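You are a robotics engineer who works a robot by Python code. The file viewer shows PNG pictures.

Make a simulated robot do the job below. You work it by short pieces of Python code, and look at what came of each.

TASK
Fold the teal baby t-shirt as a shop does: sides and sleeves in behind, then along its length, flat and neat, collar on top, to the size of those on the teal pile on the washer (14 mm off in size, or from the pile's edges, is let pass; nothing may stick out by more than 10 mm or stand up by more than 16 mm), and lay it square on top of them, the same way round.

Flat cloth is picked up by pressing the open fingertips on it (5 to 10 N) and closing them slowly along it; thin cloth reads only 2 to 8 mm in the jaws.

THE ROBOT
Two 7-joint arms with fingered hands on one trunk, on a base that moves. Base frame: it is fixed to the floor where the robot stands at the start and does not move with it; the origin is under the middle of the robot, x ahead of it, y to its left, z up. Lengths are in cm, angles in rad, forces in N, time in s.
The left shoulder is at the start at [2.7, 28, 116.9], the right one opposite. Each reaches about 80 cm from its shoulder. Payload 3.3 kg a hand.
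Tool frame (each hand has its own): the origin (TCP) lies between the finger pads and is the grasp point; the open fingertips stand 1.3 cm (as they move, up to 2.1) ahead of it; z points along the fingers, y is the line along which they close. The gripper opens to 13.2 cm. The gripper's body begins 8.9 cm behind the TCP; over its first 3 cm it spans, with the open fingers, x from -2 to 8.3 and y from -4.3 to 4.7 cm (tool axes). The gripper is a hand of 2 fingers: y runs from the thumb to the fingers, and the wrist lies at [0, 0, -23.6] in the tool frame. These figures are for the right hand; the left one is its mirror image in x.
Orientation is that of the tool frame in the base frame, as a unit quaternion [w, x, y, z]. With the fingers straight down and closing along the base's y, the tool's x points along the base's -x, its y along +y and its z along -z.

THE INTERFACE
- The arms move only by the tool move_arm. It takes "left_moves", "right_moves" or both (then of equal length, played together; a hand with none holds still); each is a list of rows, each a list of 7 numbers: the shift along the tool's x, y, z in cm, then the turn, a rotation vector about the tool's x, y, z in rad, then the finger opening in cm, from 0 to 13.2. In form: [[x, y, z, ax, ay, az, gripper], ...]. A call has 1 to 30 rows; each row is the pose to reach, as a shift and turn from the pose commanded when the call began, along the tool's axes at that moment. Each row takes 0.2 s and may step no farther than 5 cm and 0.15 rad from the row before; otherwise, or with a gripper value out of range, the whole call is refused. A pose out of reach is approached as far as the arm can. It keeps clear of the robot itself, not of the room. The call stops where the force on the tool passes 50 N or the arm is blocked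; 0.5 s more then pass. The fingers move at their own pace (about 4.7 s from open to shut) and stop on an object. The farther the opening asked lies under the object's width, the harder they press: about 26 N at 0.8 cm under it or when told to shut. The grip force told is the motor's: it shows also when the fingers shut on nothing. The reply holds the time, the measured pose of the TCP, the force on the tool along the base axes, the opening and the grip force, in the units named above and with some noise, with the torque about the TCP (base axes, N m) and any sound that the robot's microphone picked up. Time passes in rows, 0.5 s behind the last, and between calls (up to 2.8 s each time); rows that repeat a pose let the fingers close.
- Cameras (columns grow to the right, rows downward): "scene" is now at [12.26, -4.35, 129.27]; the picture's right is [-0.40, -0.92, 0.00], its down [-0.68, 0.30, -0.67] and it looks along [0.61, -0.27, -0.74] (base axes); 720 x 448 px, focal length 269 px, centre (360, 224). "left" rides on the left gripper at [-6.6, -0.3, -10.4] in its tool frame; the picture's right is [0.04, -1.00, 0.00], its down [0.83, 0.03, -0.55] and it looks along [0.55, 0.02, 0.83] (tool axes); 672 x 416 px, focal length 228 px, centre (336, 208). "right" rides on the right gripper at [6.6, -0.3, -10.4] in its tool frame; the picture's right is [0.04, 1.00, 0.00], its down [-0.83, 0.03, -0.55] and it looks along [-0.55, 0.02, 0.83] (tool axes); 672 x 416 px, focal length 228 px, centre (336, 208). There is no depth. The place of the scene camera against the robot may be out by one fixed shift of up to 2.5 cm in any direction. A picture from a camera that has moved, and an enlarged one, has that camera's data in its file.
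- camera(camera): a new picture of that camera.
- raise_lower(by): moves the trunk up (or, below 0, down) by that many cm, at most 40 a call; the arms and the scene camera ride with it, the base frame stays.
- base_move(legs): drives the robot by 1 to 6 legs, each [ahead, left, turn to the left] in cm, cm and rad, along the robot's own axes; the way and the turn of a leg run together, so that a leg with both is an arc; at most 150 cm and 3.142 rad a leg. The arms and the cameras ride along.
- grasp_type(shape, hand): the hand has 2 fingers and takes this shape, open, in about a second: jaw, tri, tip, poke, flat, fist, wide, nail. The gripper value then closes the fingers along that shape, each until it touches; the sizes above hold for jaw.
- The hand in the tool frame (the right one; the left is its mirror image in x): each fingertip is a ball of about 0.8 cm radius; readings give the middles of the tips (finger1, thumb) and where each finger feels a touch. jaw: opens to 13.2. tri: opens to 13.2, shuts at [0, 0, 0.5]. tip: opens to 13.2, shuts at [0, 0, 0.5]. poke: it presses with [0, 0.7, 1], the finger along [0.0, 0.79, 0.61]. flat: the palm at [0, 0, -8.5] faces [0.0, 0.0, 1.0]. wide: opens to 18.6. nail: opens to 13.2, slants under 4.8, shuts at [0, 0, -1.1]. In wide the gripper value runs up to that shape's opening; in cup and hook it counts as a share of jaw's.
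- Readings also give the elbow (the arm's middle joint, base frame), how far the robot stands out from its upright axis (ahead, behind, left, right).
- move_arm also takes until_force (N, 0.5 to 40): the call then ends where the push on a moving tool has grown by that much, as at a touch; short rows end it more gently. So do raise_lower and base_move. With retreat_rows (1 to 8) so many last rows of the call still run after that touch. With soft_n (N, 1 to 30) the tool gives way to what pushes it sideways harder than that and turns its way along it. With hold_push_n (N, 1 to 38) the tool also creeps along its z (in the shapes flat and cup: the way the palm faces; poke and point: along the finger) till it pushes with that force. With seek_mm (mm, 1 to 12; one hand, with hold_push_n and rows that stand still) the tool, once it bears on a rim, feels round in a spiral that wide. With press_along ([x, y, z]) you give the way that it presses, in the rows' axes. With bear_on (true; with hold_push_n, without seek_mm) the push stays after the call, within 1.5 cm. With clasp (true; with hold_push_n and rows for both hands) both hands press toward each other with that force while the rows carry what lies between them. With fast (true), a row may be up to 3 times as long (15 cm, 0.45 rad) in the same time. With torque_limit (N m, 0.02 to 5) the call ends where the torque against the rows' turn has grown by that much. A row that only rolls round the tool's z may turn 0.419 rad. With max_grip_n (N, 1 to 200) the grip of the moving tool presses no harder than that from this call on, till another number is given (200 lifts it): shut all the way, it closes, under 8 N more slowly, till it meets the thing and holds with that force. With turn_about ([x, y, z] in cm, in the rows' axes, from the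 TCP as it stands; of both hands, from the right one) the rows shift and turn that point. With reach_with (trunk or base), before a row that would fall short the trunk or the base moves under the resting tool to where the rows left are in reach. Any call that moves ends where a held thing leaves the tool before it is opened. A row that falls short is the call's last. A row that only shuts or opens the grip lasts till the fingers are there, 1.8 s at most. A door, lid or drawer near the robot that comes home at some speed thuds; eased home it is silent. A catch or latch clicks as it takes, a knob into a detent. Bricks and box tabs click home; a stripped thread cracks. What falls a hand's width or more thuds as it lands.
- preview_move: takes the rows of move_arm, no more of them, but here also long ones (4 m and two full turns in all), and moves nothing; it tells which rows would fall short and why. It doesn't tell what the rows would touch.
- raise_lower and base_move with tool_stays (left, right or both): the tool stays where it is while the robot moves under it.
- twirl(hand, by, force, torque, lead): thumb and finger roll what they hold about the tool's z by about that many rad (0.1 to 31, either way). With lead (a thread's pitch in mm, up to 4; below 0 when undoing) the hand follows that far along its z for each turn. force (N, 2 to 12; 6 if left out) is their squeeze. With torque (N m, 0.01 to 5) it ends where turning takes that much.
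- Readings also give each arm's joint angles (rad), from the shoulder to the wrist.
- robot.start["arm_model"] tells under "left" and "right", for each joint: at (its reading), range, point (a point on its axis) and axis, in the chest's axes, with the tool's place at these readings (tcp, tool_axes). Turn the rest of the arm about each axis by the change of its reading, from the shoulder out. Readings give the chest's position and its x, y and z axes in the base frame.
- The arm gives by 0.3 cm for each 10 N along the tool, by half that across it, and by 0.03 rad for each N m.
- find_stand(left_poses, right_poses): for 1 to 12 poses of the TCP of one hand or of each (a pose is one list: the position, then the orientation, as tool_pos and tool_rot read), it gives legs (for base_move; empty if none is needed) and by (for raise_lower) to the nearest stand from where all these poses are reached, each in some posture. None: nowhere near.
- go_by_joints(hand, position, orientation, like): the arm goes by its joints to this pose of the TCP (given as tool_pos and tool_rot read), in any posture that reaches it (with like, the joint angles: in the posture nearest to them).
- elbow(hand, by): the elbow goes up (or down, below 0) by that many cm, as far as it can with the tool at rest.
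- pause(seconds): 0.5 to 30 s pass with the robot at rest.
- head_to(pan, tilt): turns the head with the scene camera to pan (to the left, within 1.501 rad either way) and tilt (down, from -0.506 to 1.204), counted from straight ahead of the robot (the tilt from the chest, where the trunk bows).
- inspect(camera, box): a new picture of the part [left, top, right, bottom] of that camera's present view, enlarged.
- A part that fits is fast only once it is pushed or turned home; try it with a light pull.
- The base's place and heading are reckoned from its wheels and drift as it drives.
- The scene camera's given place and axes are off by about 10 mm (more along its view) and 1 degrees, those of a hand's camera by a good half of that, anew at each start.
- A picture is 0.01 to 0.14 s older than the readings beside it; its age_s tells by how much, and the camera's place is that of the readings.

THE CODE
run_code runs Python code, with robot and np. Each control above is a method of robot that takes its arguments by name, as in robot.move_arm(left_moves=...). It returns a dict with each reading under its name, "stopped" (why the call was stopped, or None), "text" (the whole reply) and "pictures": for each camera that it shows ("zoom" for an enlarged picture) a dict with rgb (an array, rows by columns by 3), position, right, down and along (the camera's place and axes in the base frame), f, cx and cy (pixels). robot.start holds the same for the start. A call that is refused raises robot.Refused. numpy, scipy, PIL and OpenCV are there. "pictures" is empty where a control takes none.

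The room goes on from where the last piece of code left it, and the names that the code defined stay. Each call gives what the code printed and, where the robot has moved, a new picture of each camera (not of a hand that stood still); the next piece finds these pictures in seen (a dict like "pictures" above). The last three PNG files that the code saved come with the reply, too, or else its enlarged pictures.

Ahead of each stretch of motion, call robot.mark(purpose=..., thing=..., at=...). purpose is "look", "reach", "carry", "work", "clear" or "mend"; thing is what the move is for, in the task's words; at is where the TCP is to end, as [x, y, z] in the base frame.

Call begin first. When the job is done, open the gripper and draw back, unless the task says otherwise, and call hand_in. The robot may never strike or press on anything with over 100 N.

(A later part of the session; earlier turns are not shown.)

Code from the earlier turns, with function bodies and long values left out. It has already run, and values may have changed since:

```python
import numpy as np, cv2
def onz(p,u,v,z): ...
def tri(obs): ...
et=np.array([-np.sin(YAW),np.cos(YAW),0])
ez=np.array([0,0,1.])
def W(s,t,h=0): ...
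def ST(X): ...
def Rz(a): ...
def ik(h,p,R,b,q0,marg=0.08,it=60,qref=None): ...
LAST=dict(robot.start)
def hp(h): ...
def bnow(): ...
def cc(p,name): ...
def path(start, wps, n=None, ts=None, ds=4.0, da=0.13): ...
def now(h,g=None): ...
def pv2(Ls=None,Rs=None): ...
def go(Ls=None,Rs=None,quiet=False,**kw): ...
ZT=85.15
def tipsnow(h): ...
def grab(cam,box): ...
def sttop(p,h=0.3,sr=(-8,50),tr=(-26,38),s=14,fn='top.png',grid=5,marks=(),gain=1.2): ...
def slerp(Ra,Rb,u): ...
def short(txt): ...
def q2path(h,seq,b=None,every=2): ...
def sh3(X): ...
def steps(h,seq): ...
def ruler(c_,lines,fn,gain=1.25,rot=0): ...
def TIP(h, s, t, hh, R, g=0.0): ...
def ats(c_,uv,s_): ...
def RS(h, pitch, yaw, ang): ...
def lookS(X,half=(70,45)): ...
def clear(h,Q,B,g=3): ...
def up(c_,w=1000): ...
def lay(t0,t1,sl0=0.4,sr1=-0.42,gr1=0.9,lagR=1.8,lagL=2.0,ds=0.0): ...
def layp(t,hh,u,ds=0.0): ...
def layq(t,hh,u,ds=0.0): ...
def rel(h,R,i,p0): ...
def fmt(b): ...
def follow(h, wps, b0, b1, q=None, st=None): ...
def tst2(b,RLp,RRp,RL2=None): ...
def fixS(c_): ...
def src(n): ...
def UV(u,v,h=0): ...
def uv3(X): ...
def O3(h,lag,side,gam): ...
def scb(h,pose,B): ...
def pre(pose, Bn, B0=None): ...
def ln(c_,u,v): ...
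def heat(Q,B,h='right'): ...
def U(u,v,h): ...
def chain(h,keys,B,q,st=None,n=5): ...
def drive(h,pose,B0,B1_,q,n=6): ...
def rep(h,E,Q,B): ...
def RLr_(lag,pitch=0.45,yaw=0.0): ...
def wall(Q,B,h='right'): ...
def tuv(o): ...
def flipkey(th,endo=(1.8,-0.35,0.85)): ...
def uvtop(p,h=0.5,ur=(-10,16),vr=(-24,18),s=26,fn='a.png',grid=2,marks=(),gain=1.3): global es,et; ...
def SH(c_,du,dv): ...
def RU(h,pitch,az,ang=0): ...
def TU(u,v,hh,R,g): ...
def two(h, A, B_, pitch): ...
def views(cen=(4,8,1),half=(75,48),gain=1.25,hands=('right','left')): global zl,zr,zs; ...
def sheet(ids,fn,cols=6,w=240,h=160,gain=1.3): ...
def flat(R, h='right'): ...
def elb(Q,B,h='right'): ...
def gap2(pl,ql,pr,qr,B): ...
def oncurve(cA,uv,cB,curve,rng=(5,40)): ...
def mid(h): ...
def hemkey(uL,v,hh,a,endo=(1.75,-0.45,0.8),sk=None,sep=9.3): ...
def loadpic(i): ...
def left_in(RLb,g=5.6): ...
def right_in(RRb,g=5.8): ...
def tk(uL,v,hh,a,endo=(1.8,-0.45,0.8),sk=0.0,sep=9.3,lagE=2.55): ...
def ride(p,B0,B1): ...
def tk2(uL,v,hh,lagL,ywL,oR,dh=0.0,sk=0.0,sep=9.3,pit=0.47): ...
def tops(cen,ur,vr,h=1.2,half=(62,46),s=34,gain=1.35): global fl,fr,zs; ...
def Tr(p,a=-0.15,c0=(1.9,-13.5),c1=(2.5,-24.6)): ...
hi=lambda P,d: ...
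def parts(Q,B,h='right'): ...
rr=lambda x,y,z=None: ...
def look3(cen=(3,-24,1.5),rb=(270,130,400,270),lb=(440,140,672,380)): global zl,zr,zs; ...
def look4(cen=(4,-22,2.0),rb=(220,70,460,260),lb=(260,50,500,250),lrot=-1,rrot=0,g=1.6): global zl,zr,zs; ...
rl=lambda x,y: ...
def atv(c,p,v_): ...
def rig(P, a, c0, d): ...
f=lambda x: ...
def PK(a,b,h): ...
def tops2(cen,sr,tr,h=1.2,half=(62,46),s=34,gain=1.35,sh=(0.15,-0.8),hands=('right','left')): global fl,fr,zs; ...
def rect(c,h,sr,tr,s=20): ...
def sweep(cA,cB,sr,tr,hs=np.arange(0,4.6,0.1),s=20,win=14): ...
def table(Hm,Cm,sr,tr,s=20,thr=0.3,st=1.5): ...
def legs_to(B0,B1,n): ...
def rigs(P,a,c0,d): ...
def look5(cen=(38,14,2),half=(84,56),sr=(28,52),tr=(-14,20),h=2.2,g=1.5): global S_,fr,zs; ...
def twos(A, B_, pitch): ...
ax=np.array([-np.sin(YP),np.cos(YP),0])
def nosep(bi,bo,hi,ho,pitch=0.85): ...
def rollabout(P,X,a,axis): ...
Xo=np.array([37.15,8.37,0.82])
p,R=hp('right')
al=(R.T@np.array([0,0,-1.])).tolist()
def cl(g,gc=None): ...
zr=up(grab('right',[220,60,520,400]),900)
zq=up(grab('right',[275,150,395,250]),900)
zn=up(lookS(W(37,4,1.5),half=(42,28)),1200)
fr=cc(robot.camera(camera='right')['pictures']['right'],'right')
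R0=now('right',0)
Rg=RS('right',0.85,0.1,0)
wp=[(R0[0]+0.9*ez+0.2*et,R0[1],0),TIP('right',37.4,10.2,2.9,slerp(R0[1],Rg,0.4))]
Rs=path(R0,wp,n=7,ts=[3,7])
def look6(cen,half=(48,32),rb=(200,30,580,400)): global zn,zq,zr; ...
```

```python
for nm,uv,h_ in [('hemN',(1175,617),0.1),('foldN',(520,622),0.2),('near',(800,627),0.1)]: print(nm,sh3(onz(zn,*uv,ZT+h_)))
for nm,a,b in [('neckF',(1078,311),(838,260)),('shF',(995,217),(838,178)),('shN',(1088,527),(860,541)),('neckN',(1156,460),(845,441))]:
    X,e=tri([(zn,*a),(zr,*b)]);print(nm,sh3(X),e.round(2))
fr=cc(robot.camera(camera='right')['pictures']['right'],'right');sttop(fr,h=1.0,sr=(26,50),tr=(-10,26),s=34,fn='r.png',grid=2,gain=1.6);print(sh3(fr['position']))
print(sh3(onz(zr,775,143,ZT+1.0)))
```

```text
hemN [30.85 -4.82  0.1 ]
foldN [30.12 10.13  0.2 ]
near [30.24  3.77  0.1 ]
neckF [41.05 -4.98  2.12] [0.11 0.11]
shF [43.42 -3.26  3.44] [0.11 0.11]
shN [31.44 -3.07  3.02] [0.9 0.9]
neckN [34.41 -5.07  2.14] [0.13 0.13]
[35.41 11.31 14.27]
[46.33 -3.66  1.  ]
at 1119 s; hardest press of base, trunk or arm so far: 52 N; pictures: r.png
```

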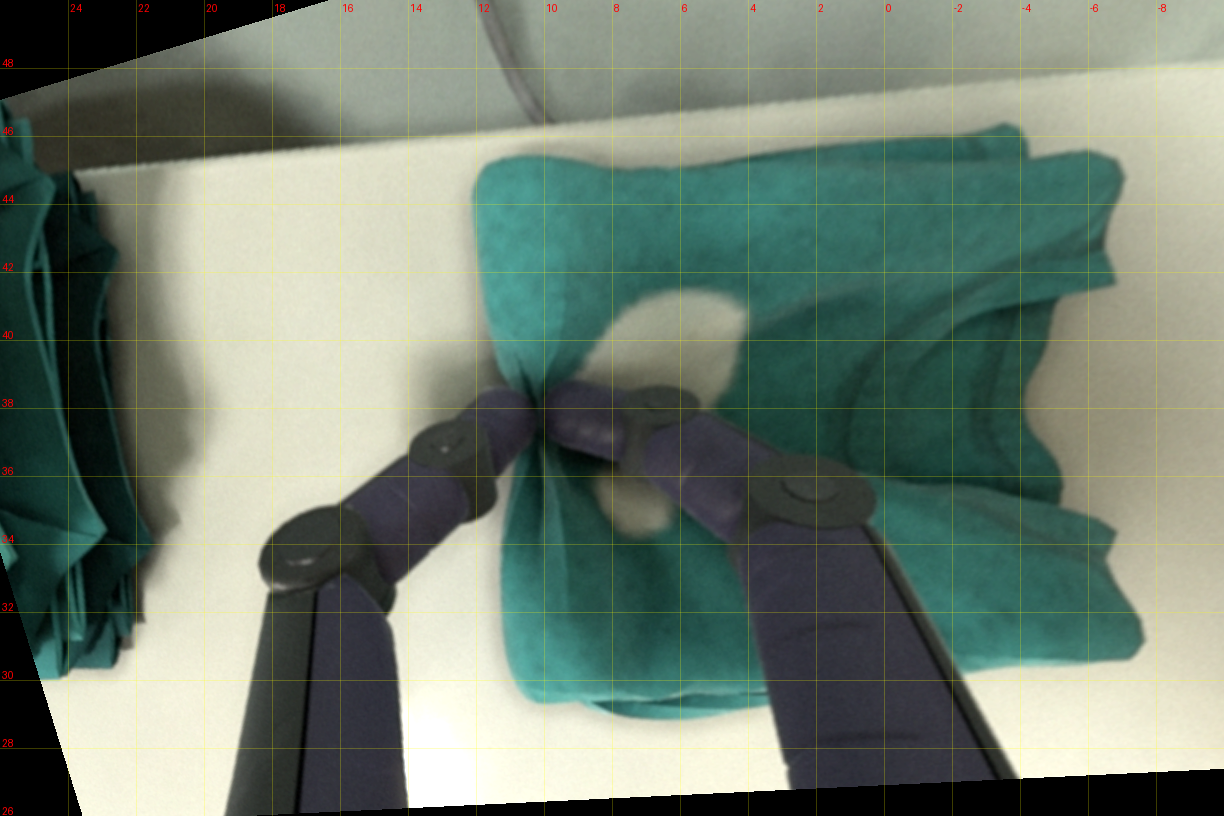

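```python
R0=now('right',0);Rg=twos((37.9,0,0.35),(37.8,1.8,0),0.85)[1]
wp=[TIP('right',37.7,14.2,4.3,Rg),TIP('right',37.8,18.0,8.6,Rg)]
Rs=path(R0,wp,n=10,ts=[5,10]);ok=short(pv2(None,Rs));print(ok,steps('right',Rs));assert ok=='every row is in reach'
r=go(None,Rs);print([sh3(t) for t in tipsnow('right')])
look6((37,16,4),half=(54,36),rb=(130,30,560,400))
```

```text
every row is in reach (np.float64(1.32), np.float64(0.02))
t=1121.6 stopped=None
L st=[-25.46  49.4 ] h=5.91 F=[1.5, 1.6, -1.2] w=0.04 g=3.3 q=[0.12, 0.46, -0.49, 2.4, -0.81, -0.76, 2.47] tips=[[-0.06, 0.61, 0.51], [-0.06, -0.74, 0.44]]
R st=[37.56 17.95] h=8.93 F=[-0.2, 0.0, 0.2] w=0.53 g=9.3 q=[1.88, 1.08, -1.98, 1.33, -1.21, -0.56, -2.18] tips=[[-0.02, 0.82, 0.38], [-0.01, -1.03, 0.36]]
right joints allow a turn about the tool's z of: [5.411, -0.873]
hardest press of base, trunk or arm so far: 52 N
stops so far: 3
[array([37.85, 17.11,  8.79]), array([37.74, 18.92,  8.47])]
at 1122 s; hardest press of base, trunk or arm so far: 52 N; pictures: scene, right, r.png, a.png, s.png
```

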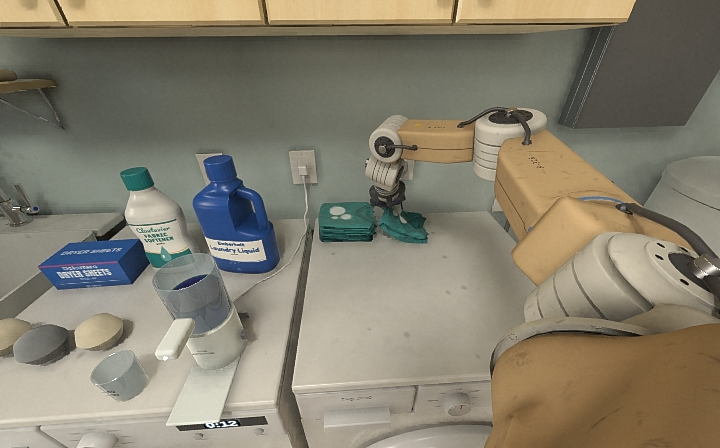

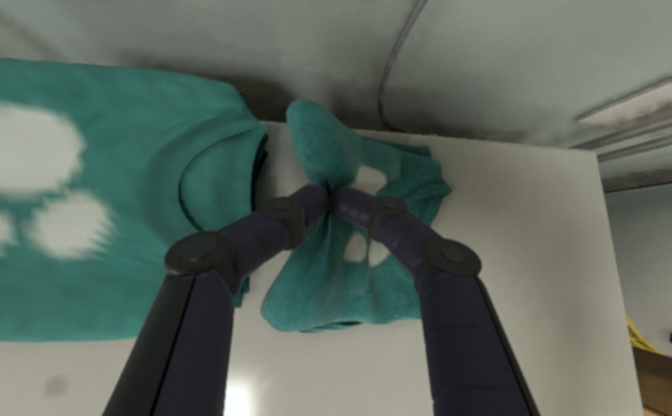

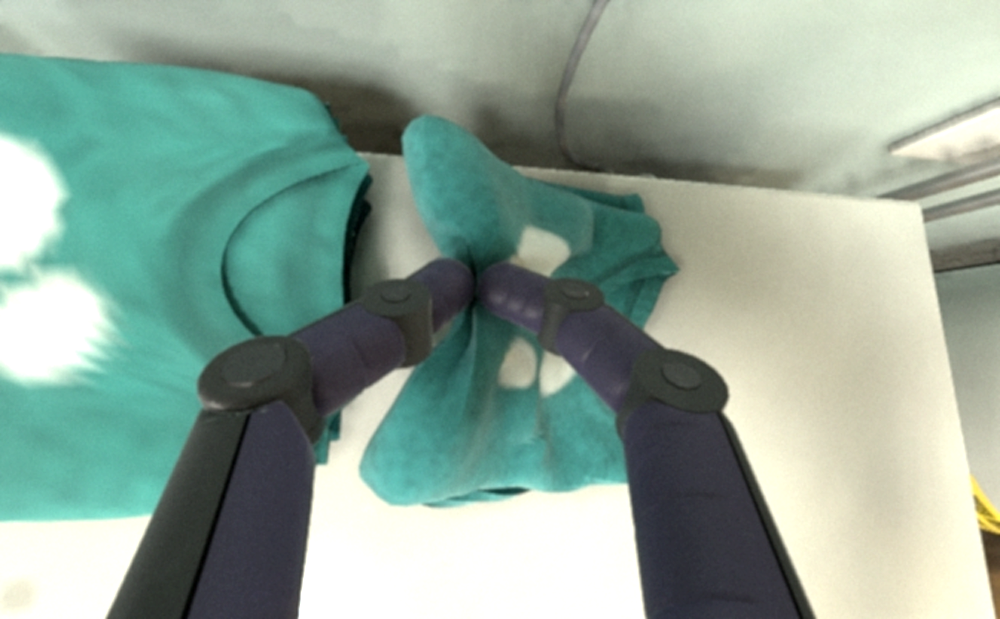

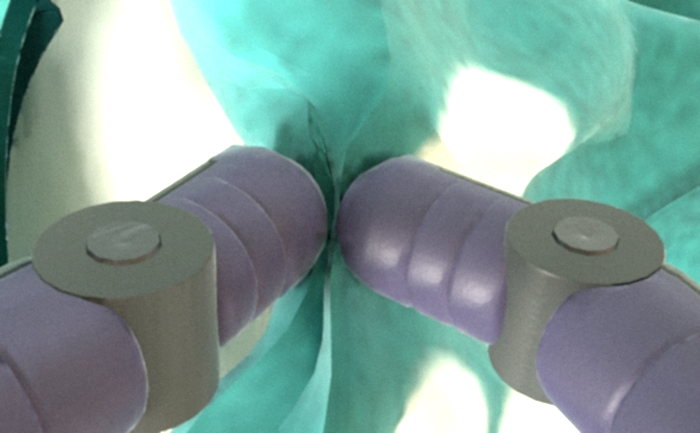

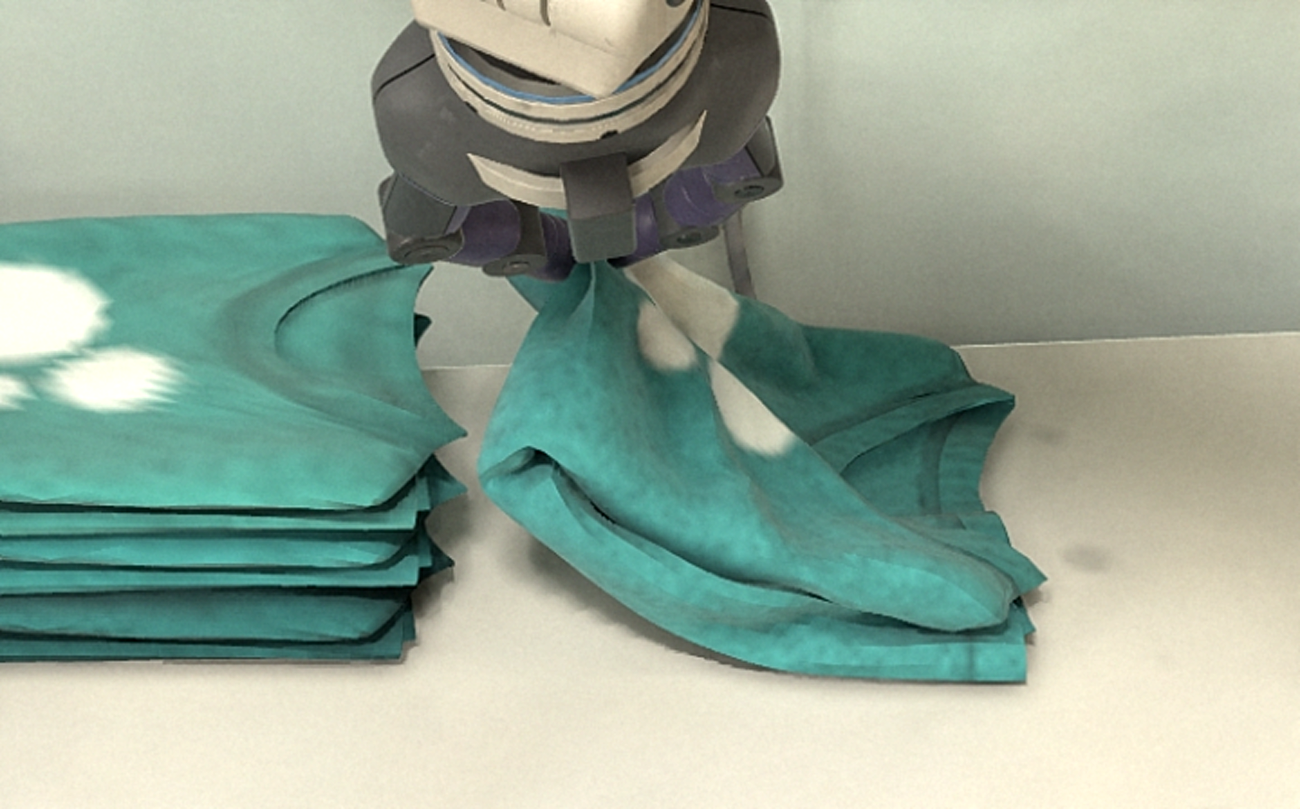

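```python
for nm,a,b in [('foldN',(479,478),(372,488)),('foldN2',(484,450),(360,465)),('foldF',(508,278),(404,140)),('neckF',(1014,398),(678,268)),('pile neckF',(432,268),(370,166))]:
    X,e=tri([(zn,*a),(zr,*b)]);print(nm,sh3(X),e.round(2))
print('hemN',sh3(onz(zn,1026,682,ZT+0.1)),'hemF',sh3(onz(zr,638,195,ZT+1.0)))
fr=cc(robot.camera(camera='right')['pictures']['right'],'right');sttop(fr,h=5.2,sr=(26,50),tr=(6,42),s=34,fn='r.png',grid=2,gain=1.5);print(sh3(fr['position']))
```

```text
foldN [30.85 20.77  5.66] [0.21 0.21]
foldN2 [31.67 20.94  5.99] [0.09 0.09]
foldF [44.91 20.48  3.57] [0.57 0.57]
neckF [41.43  5.49  1.75] [0.07 0.07]
pile neckF [42.83 22.17  4.95] [0. 0.]
hemN [30.13  6.82  0.1 ] hemF [45.79  7.51  1.  ]
[35.55 20.06 20.08]
at 1123 s; hardest press of base, trunk or arm so far: 52 N; pictures: r.png
```

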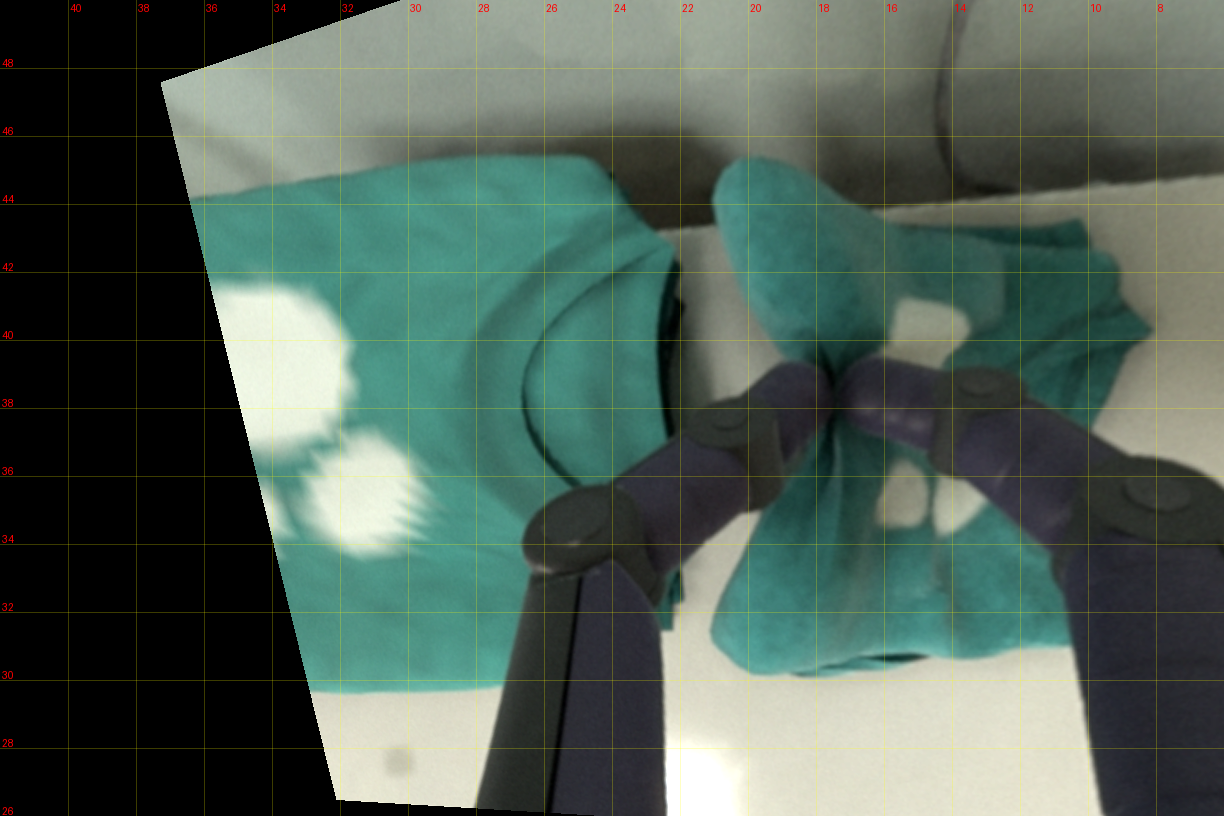

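```python
R0=now('right',0);Rg2=twos((37.9,0,0.3),(37.8,1.8,0),0.8)[1];Rg3=twos((37.9,0,0.25),(37.8,1.8,0),0.72)[1]
wp=[TIP('right',37.8,19.3,10.7,Rg),TIP('right',37.75,23,11.4,Rg2),TIP('right',37.65,28.5,10.9,Rg2),TIP('right',37.5,34.0,9.8,Rg3)]
Rs=path(R0,wp,n=15,ts=[3,6.5,10.5,15]);ok=short(pv2(None,Rs+[TIP('right',37.4,37.3,6.8,Rg3)]));Q=q2path('right',Rs+[TIP('right',37.4,37.3,6.8,Rg3)]);print(ok,steps('right',Rs),Q[[4,9,14,15]].round(2),[np.round(x.min(),1) for x in clear('right',Q,bnow())]);assert ok=='every row is in reach'
r=go(None,Rs);print([sh3(t) for t in tipsnow('right')])
look6((37,28,5),half=(54,36),rb=(180,30,610,400))
```

```text
every row is in reach (np.float64(1.44), np.float64(0.018)) [[ 1.89  0.99 -1.97  1.26 -1.23 -0.54 -2.17]
 [ 1.82  0.78 -1.95  1.06 -1.21 -0.51 -2.13]
 [ 1.73  0.59 -1.96  0.89 -1.12 -0.54 -2.1 ]
 [ 1.63  0.42 -1.97  0.61 -1.02 -0.47 -2.17]] [np.float64(13.5), np.float64(10.5), np.float64(12.6)]
t=1126.2 stopped=None
L st=[-25.48  49.4 ] h=5.93 F=[2.0, 2.0, -1.2] w=0.00 g=3.7 q=[0.12, 0.45, -0.49, 2.41, -0.81, -0.76, 2.47] tips=[[-0.06, 0.61, 0.51], [-0.06, -0.74, 0.44]]
R st=[37.22 33.89] h=10.01 F=[-0.2, -0.4, 0.3] w=0.53 g=8.9 q=[1.74, 0.6, -1.94, 0.92, -1.14, -0.56, -2.09] tips=[[-0.02, 0.82, 0.38], [-0.01, -1.03, 0.36]]
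right joints allow a turn about the tool's z of: [6.283, -1.222]
hardest press of base, trunk or arm so far: 52 N
stops so far: 3
[array([37.55, 33.06,  9.86]), array([37.43, 34.89,  9.62])]
at 1126 s; hardest press of base, trunk or arm so far: 52 N; pictures: scene, right, r.png, a.png, s.png
```

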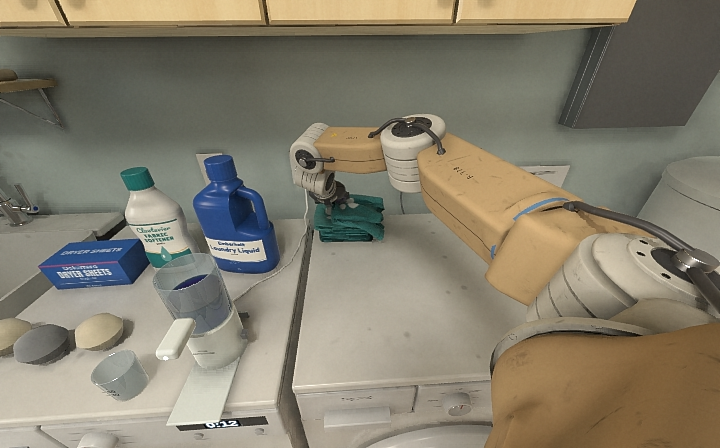

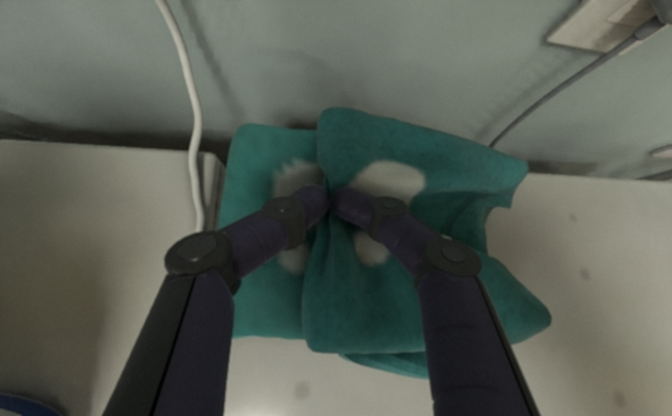

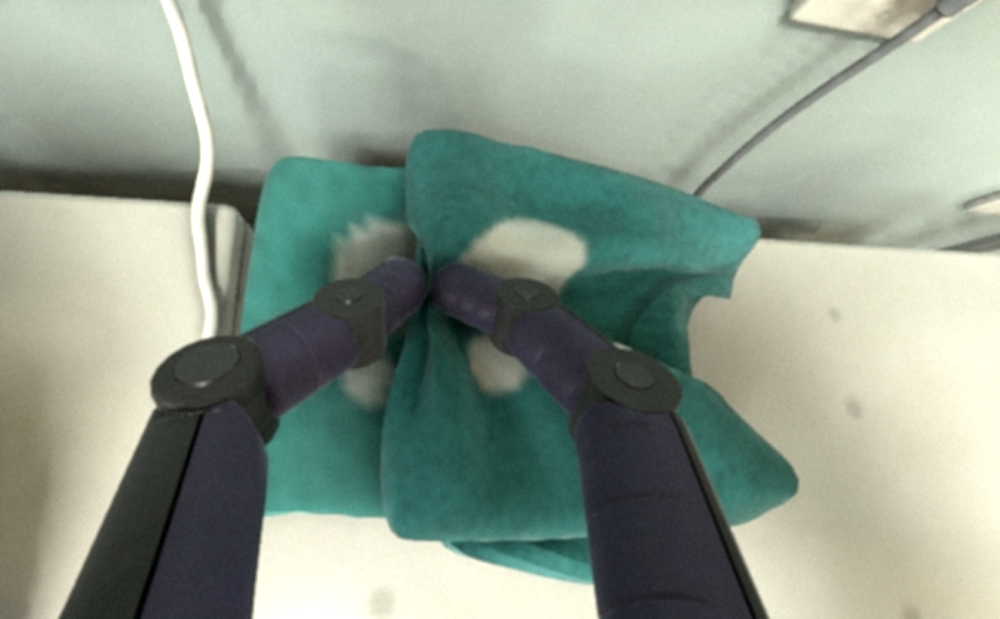

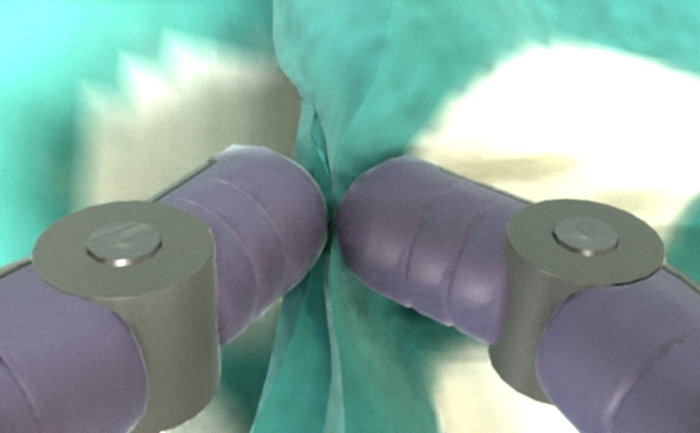

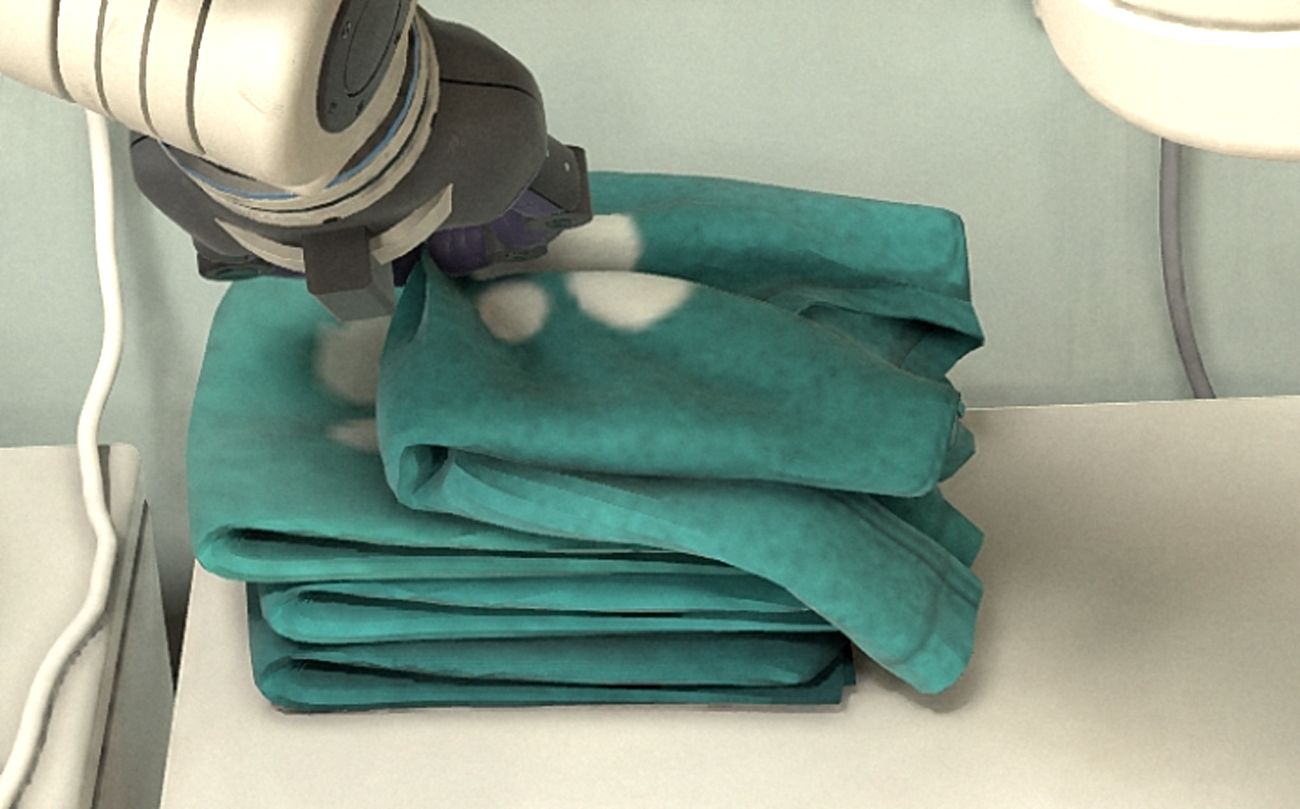

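```python
for nm,a,b in [('foldN',(405,503),(400,535)),('neckF',(984,343),(731,295)),('shF',(960,213),(758,225)),('shN',(932,490),(797,487))]:
    X,e=tri([(zn,*a),(zr,*b)]);print(nm,sh3(X),e.round(2))
for s_ in (27,28,29,30,31): print(s_,ats(zn,(930,693),s_),ats(zn,(980,595),s_),ats(zn,(982,538),s_),ats(zn,(700,553),s_))
fr=cc(robot.camera(camera='right')['pictures']['right'],'right');sttop(fr,h=6.0,sr=(24,50),tr=(12,42),s=34,fn='r.png',grid=2,gain=1.6);print(sh3(fr['position']))
zz=up(lookS(W(33,22,5),half=(24,20)),1100);ruler(zz,[],'s.png',1.6)
```

```text
foldN [29.72 33.81  6.78] [0.05 0.05]
neckF [40.11 18.99  5.75] [0.18 0.18]
shF [42.56 19.77  8.34] [0.02 0.02]
shN [31.64 20.03  7.18] [1.08 1.08]
27 [27.   20.7   3.22] [27.   19.59  6.16] [27.  19.6  7.8] [27.   26.29  7.25]
28 [28.   20.67  2.48] [28.   19.54  5.47] [28.   19.55  7.14] [28.   26.35  6.58]
29 [29.   20.64  1.74] [29.   19.48  4.78] [29.   19.49  6.47] [29.  26.4  5.9]
30 [30.  20.6  1. ] [30.   19.43  4.09] [30.   19.44  5.81] [30.   26.46  5.23]
31 [31.   20.57  0.26] [31.   19.37  3.39] [31.   19.39  5.14] [31.   26.52  4.56]
[33.89 35.39 20.97]
at 1126 s; hardest press of base, trunk or arm so far: 52 N; pictures: r.png, s.png
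```

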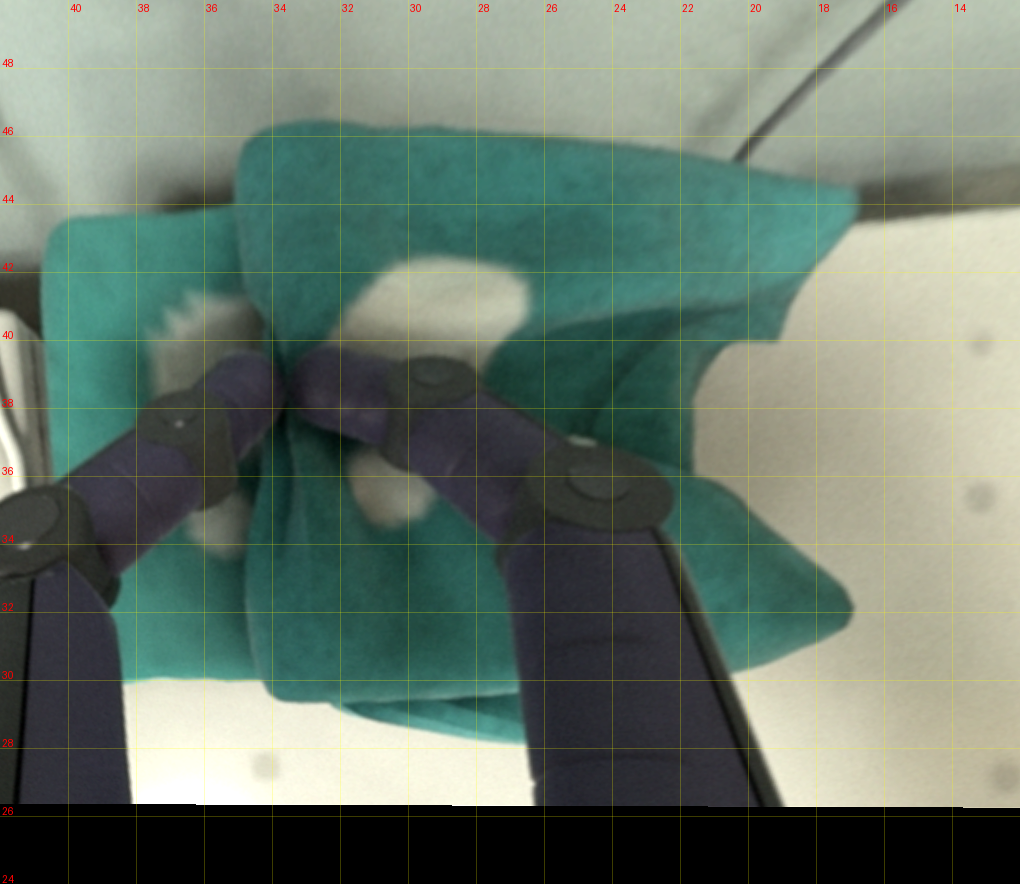

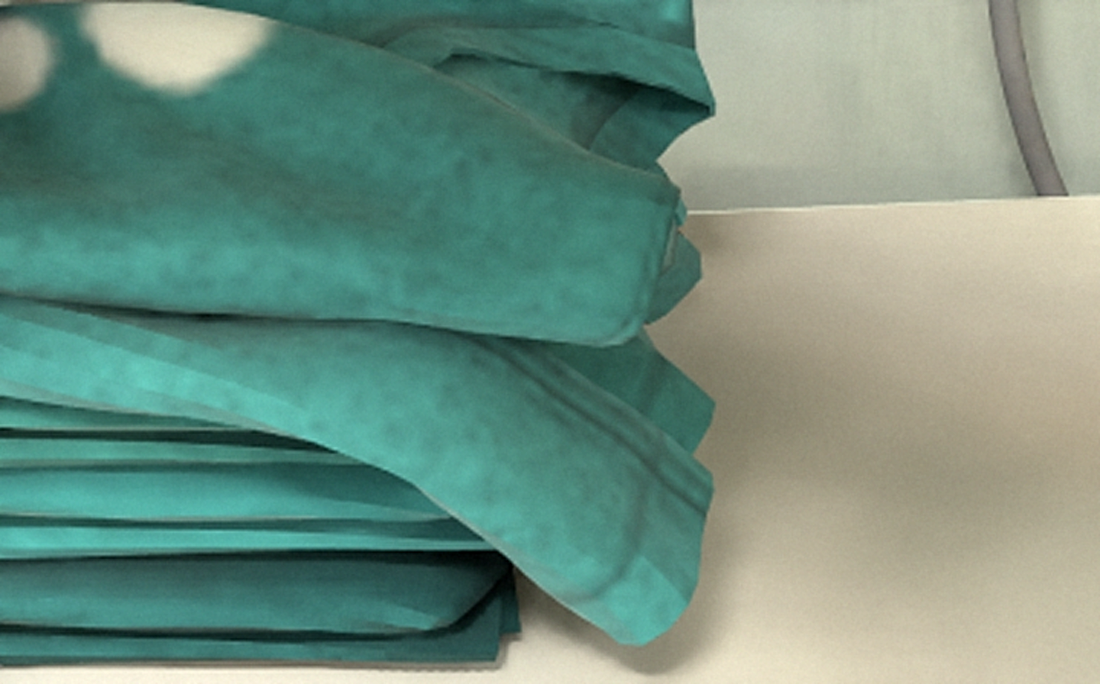

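```python
R0=now('right',0)
wp=[TIP('right',37.7,36.6,9.3,Rg3),TIP('right',37.6,37.45,8.0,Rg3),TIP('right',37.55,37.5,7.3,Rg3)]
Rs=path(R0,wp,n=8,ts=[3.5,6,8]);ok=short(pv2(None,Rs));print(ok);assert ok=='every row is in reach'
r=go(None,Rs);print([sh3(t) for t in tipsnow('right')])
look6((37,29,5),half=(48,32),rb=(200,30,610,416))
fr=cc(robot.camera(camera='right')['pictures']['right'],'right');sttop(fr,h=6.0,sr=(24,50),tr=(14,44),s=34,fn='a.png',grid=2,gain=1.6);print(sh3(fr['position']))
```

```text
every row is in reach
t=1128.9 stopped=None
L st=[-25.5   49.44] h=5.91 F=[1.9, 1.8, -1.4] w=0.06 g=2.6 q=[0.12, 0.45, -0.49, 2.41, -0.81, -0.76, 2.47] tips=[[-0.06, 0.61, 0.51], [-0.06, -0.74, 0.44]]
R st=[37.26 37.44] h=7.60 F=[-0.2, 0.1, 1.7] w=0.53 g=8.9 q=[1.65, 0.42, -1.95, 0.61, -1.05, -0.48, -2.18] tips=[[-0.02, 0.82, 0.38], [-0.01, -1.03, 0.36]]
right joints allow a turn about the tool's z of: [6.283, -1.222]
hardest press of base, trunk or arm so far: 52 N
stops so far: 3
[array([37.58, 36.6 ,  7.45]), array([37.48, 38.44,  7.22])]
[33.95 38.9  18.57]
at 1129 s; hardest press of base, trunk or arm so far: 52 N; pictures: scene, right, r.png, s.png, a.png
```

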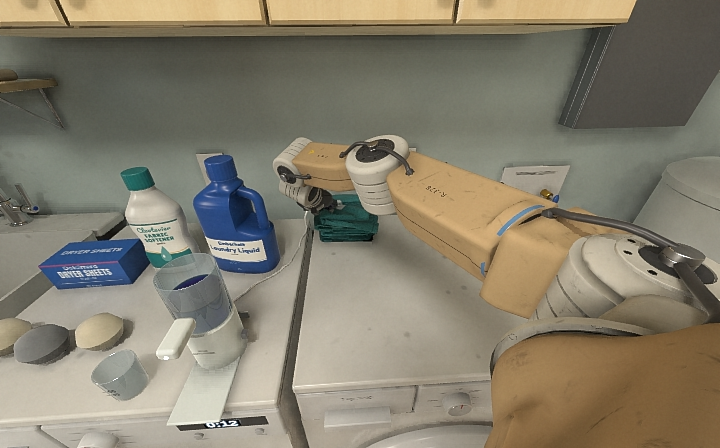

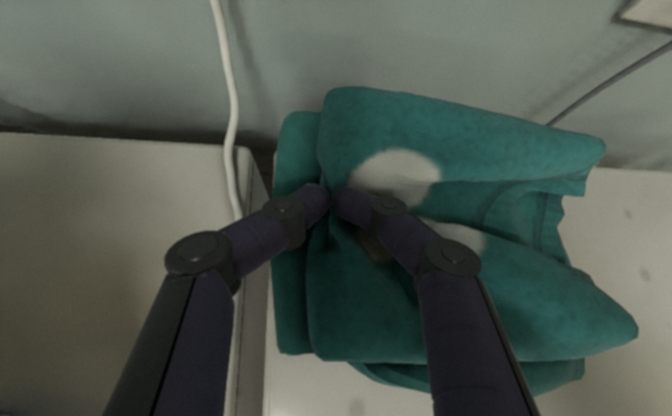

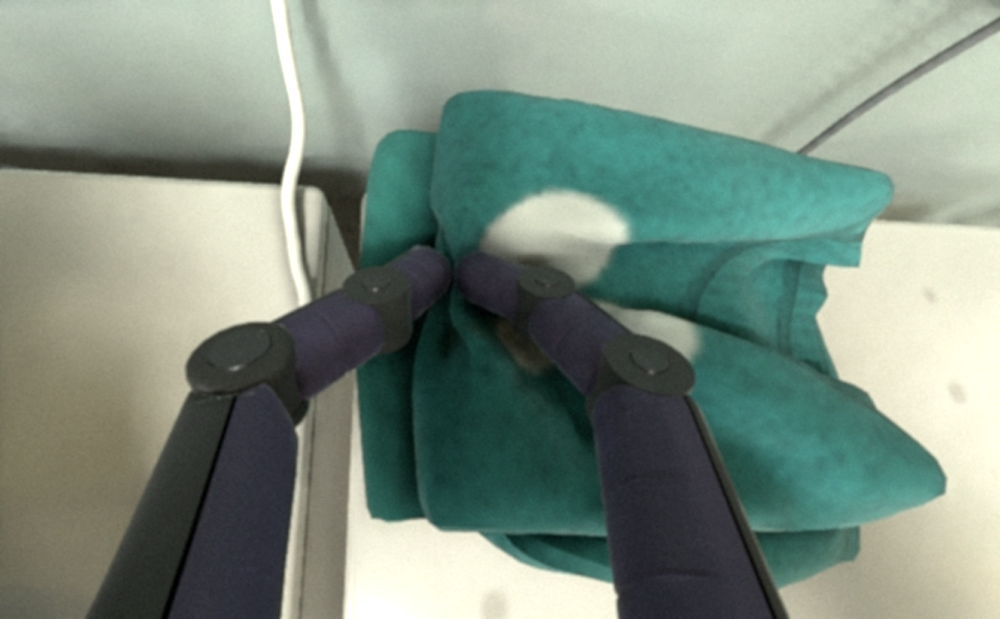

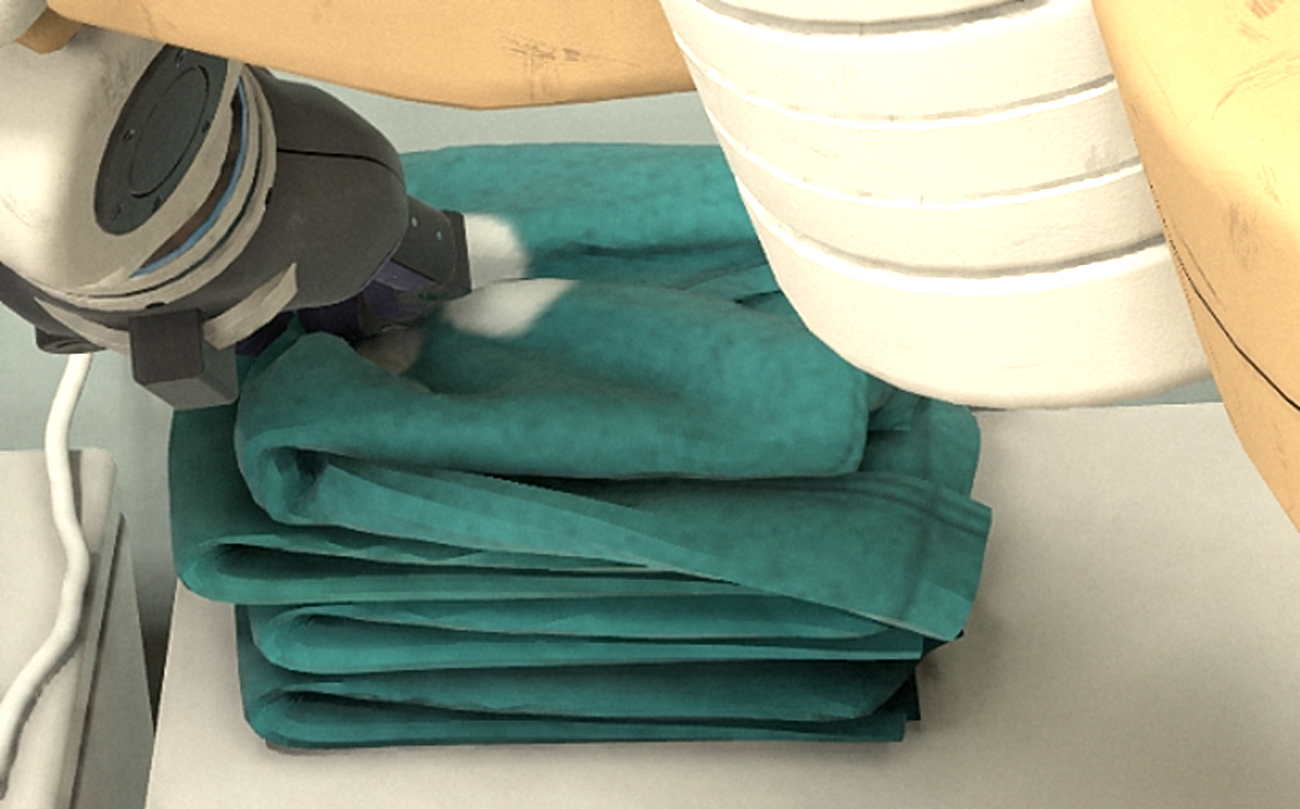

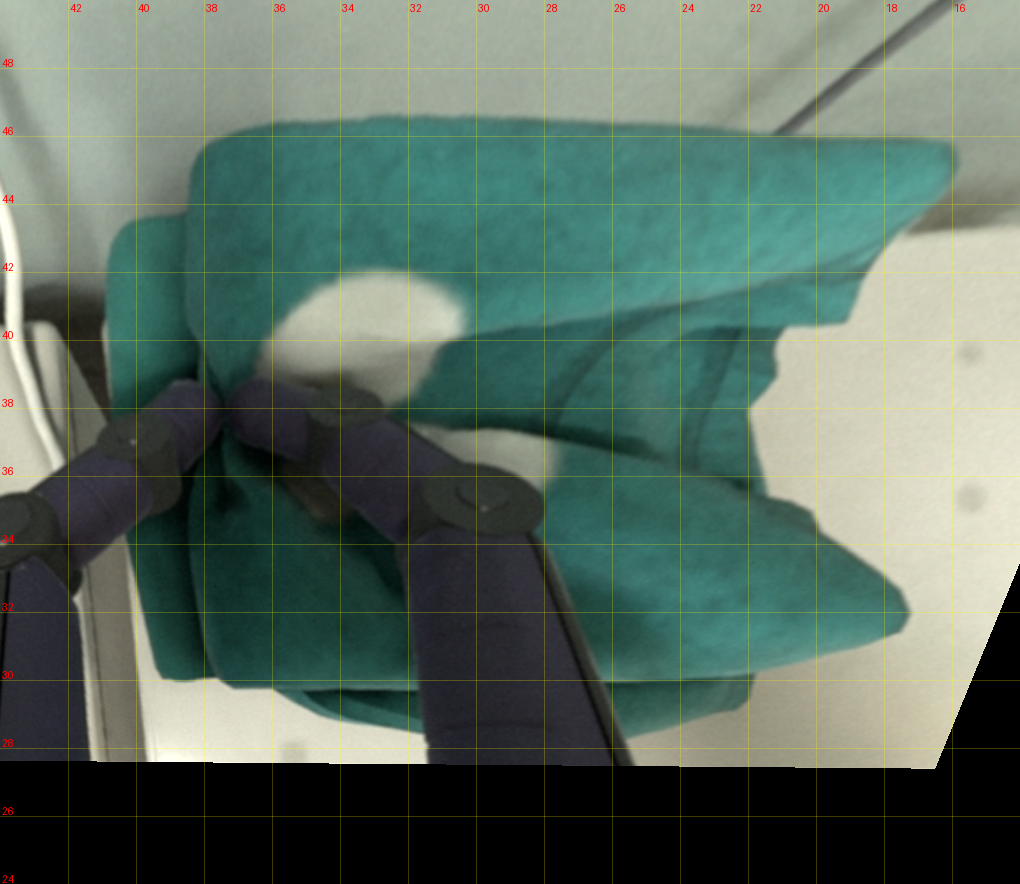

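```python
for nm,uv,s_ in [('top apex N',(176,575),30.3),('top mid',(168,460),36),('2nd apex N',(250,632),30.3),('bot apex N',(244,715),30.3),('2nd hem',(921,658),30.7),('bot hem',(904,740),30.7),('my foldN',(262,500),30),('my hemN',(950,638),28.5),('my flap corner',(991,510),31.5),('hem mid',(979,430),36)]:
    print(nm,ats(zn,uv,s_))
print('bot',sh3(onz(zn,290,746,ZT+0.05)),sh3(onz(zn,904,740,ZT+0.05)))
for nm,a,b in [('hemN',(950,638),(855,560)),('shN',(858,470),(944,488))]:
    X,e=tri([(zn,*a),(zr,*b)]);print(nm,sh3(X),e.round(2))
zb=up(lookS(W(25,48,10),half=(90,70)),1100);ruler(zb,[],'a.png',1.2)
```

```text
top apex N [30.3  39.39  4.69]
top mid [36.   40.73  4.17]
2nd apex N [30.3  37.85  3.15]
bot apex N [30.3  38.21  0.79]
2nd hem [30.7  22.53  2.45]
bot hem [30.7  22.89  0.11]
my foldN [30.   37.17  6.94]
my hemN [28.5  21.91  4.56]
my flap corner [31.5  21.01  5.99]
hem mid [36.   21.23  5.33]
bot [30.12 37.17  0.05] [30.78 22.89  0.05]
hemN [28.63 21.61  4.94] [0.49 0.49]
shN [31.6  23.4   8.21] [1.23 1.23]
at 1129 s; hardest press of base, trunk or arm so far: 52 N; pictures: a.png
```

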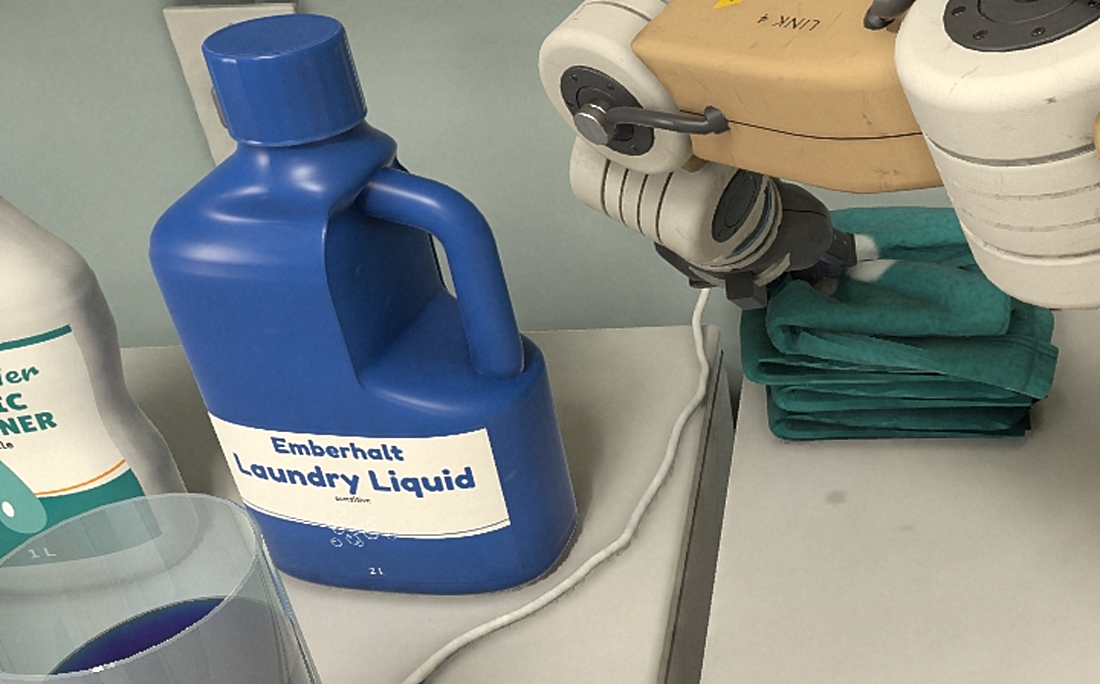

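```python
for uv in [(578,520),(545,572),(480,593),(290,578)]: print(sh3(onz(zb,*uv,ZT)))
for uv in [(545,345),(495,230),(395,145),(348,35)]: print([ats(zb,uv,s_).tolist() for s_ in (17,21)])
B=bnow();qR=np.array(LAST['right_joint angles']);print(B,ST(np.array([*B[:2],0])))
for pit in (0.72,0.62,0.52):
  for az in (0.05,0.2):
    R=RS('right',pit,az,0);P=TIP('right',38.3,40.0,8.6,R);q,e,J=ik('right',P[0],R,B,qR,marg=0.03,it=200);print(pit,az,q.round(2),round(e,2),sh3(J[5]),sh3(J[3]))
```

```text
[22.47 47.68  0.  ]
[18.22 48.19  0.  ]
[16.53 51.09  0.  ]
[17.32 61.62  0.  ]
[[17.0, 44.91, 15.15], [21.0, 46.69, 12.55]]
[[17.0, 45.99, 21.07], [21.0, 47.85, 18.95]]
[[17.0, 49.42, 25.04], [21.0, 51.56, 23.23]]
[[17.0, 50.12, 29.79], [21.0, 52.32, 28.37]]
(-0.79, 0.22, 0.983, 0.28000000000000114) [-44.48433739  21.15800445]
0.72 0.05 [ 1.63  0.4  -1.91  0.49 -0.95 -0.4  -2.21] 0.02 [20.27 38.98 24.43] [ 3.53 22.42 32.12]
0.72 0.2 [ 1.68  0.57 -1.95  0.79 -0.87 -0.41 -2.24] 0.0 [20.64 36.31 24.44] [ 5.99 17.93 33.32]
0.62 0.05 [ 1.63  0.46 -1.95  0.7  -0.91 -0.56 -2.09] 0.02 [18.79 38.91 22.56] [ 4.57 20.76 32.04]
0.62 0.2 [ 1.68  0.62 -2.    0.94 -0.8  -0.55 -2.16] 0.0 [19.17 36.01 22.56] [ 6.54 16.64 33.07]
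0.52 0.05 [ 1.62  0.48 -2.    0.81 -0.87 -0.68 -2.01] 0.01 [17.5  38.85 20.54] [ 4.91 20.13 31.59]
0.52 0.2 [ 1.67  0.64 -2.06  1.04 -0.72 -0.68 -2.12] 0.02 [17.9  35.76 20.54] [ 6.79 15.98 32.64]
at 1129 s; hardest press of base, trunk or arm so far: 52 N; pictures: none, as the robot has not moved
```

```python
R0=now('right',0);Rg4=Rz(0.1)@twos((37.9,0,0.2),(37.8,1.8,0),0.66)[1]
wp=[TIP('right',38.2,38.4,8.5,slerp(R0[1],Rg4,0.6)),TIP('right',38.2,39.9,8.3,Rg4)]
Rs=path(R0,wp,n=6,ts=[3,6]);Rs+=[Rs[-1]]
Rs+=path(Rs[-1],[TIP('right',37.8,39.0,8.9,Rg4),TIP('right',37.5,37.7,8.9,Rg4)],n=6,ts=[3,6])
ok=short(pv2(None,Rs));print(ok,q2path('right',Rs)[6].round(2));assert ok=='every row is in reach'
r=go(None,Rs);print([sh3(t) for t in tipsnow('right')])
look6((37,29,5),half=(48,32),rb=(200,30,610,416))
fr=cc(robot.camera(camera='right')['pictures']['right'],'right');sttop(fr,h=7.0,sr=(24,50),tr=(14,44),s=34,fn='a.png',grid=2,gain=1.6);print(sh3(fr['position']))
```

```text
every row is in reach [ 1.65  0.47 -1.99  0.71 -0.91 -0.49 -2.23]
t=1131.9 stopped=None
L st=[-25.48  49.44] h=5.91 F=[1.8, 1.8, -1.5] w=0.06 g=2.6 q=[0.12, 0.45, -0.49, 2.41, -0.81, -0.76, 2.47] tips=[[-0.06, 0.61, 0.51], [-0.06, -0.74, 0.44]]
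R st=[37.18 37.48] h=9.12 F=[-0.1, 0.5, 0.5] w=0.53 g=8.9 q=[1.72, 0.59, -1.98, 0.96, -1.0, -0.59, -2.13] tips=[[0.02, 0.68, 0.27], [-0.01, -1.03, 0.36]]
right joints allow a turn about the tool's z of: [6.283, -1.222]
hardest press of base, trunk or arm so far: 52 N
stops so far: 3
[array([37.5 , 36.83,  9.05]), array([37.3 , 38.51,  8.77])]
[33.12 38.26 19.91]
at 1132 s; hardest press of base, trunk or arm so far: 52 N; pictures: scene, right, r.png, s.png, a.png
```

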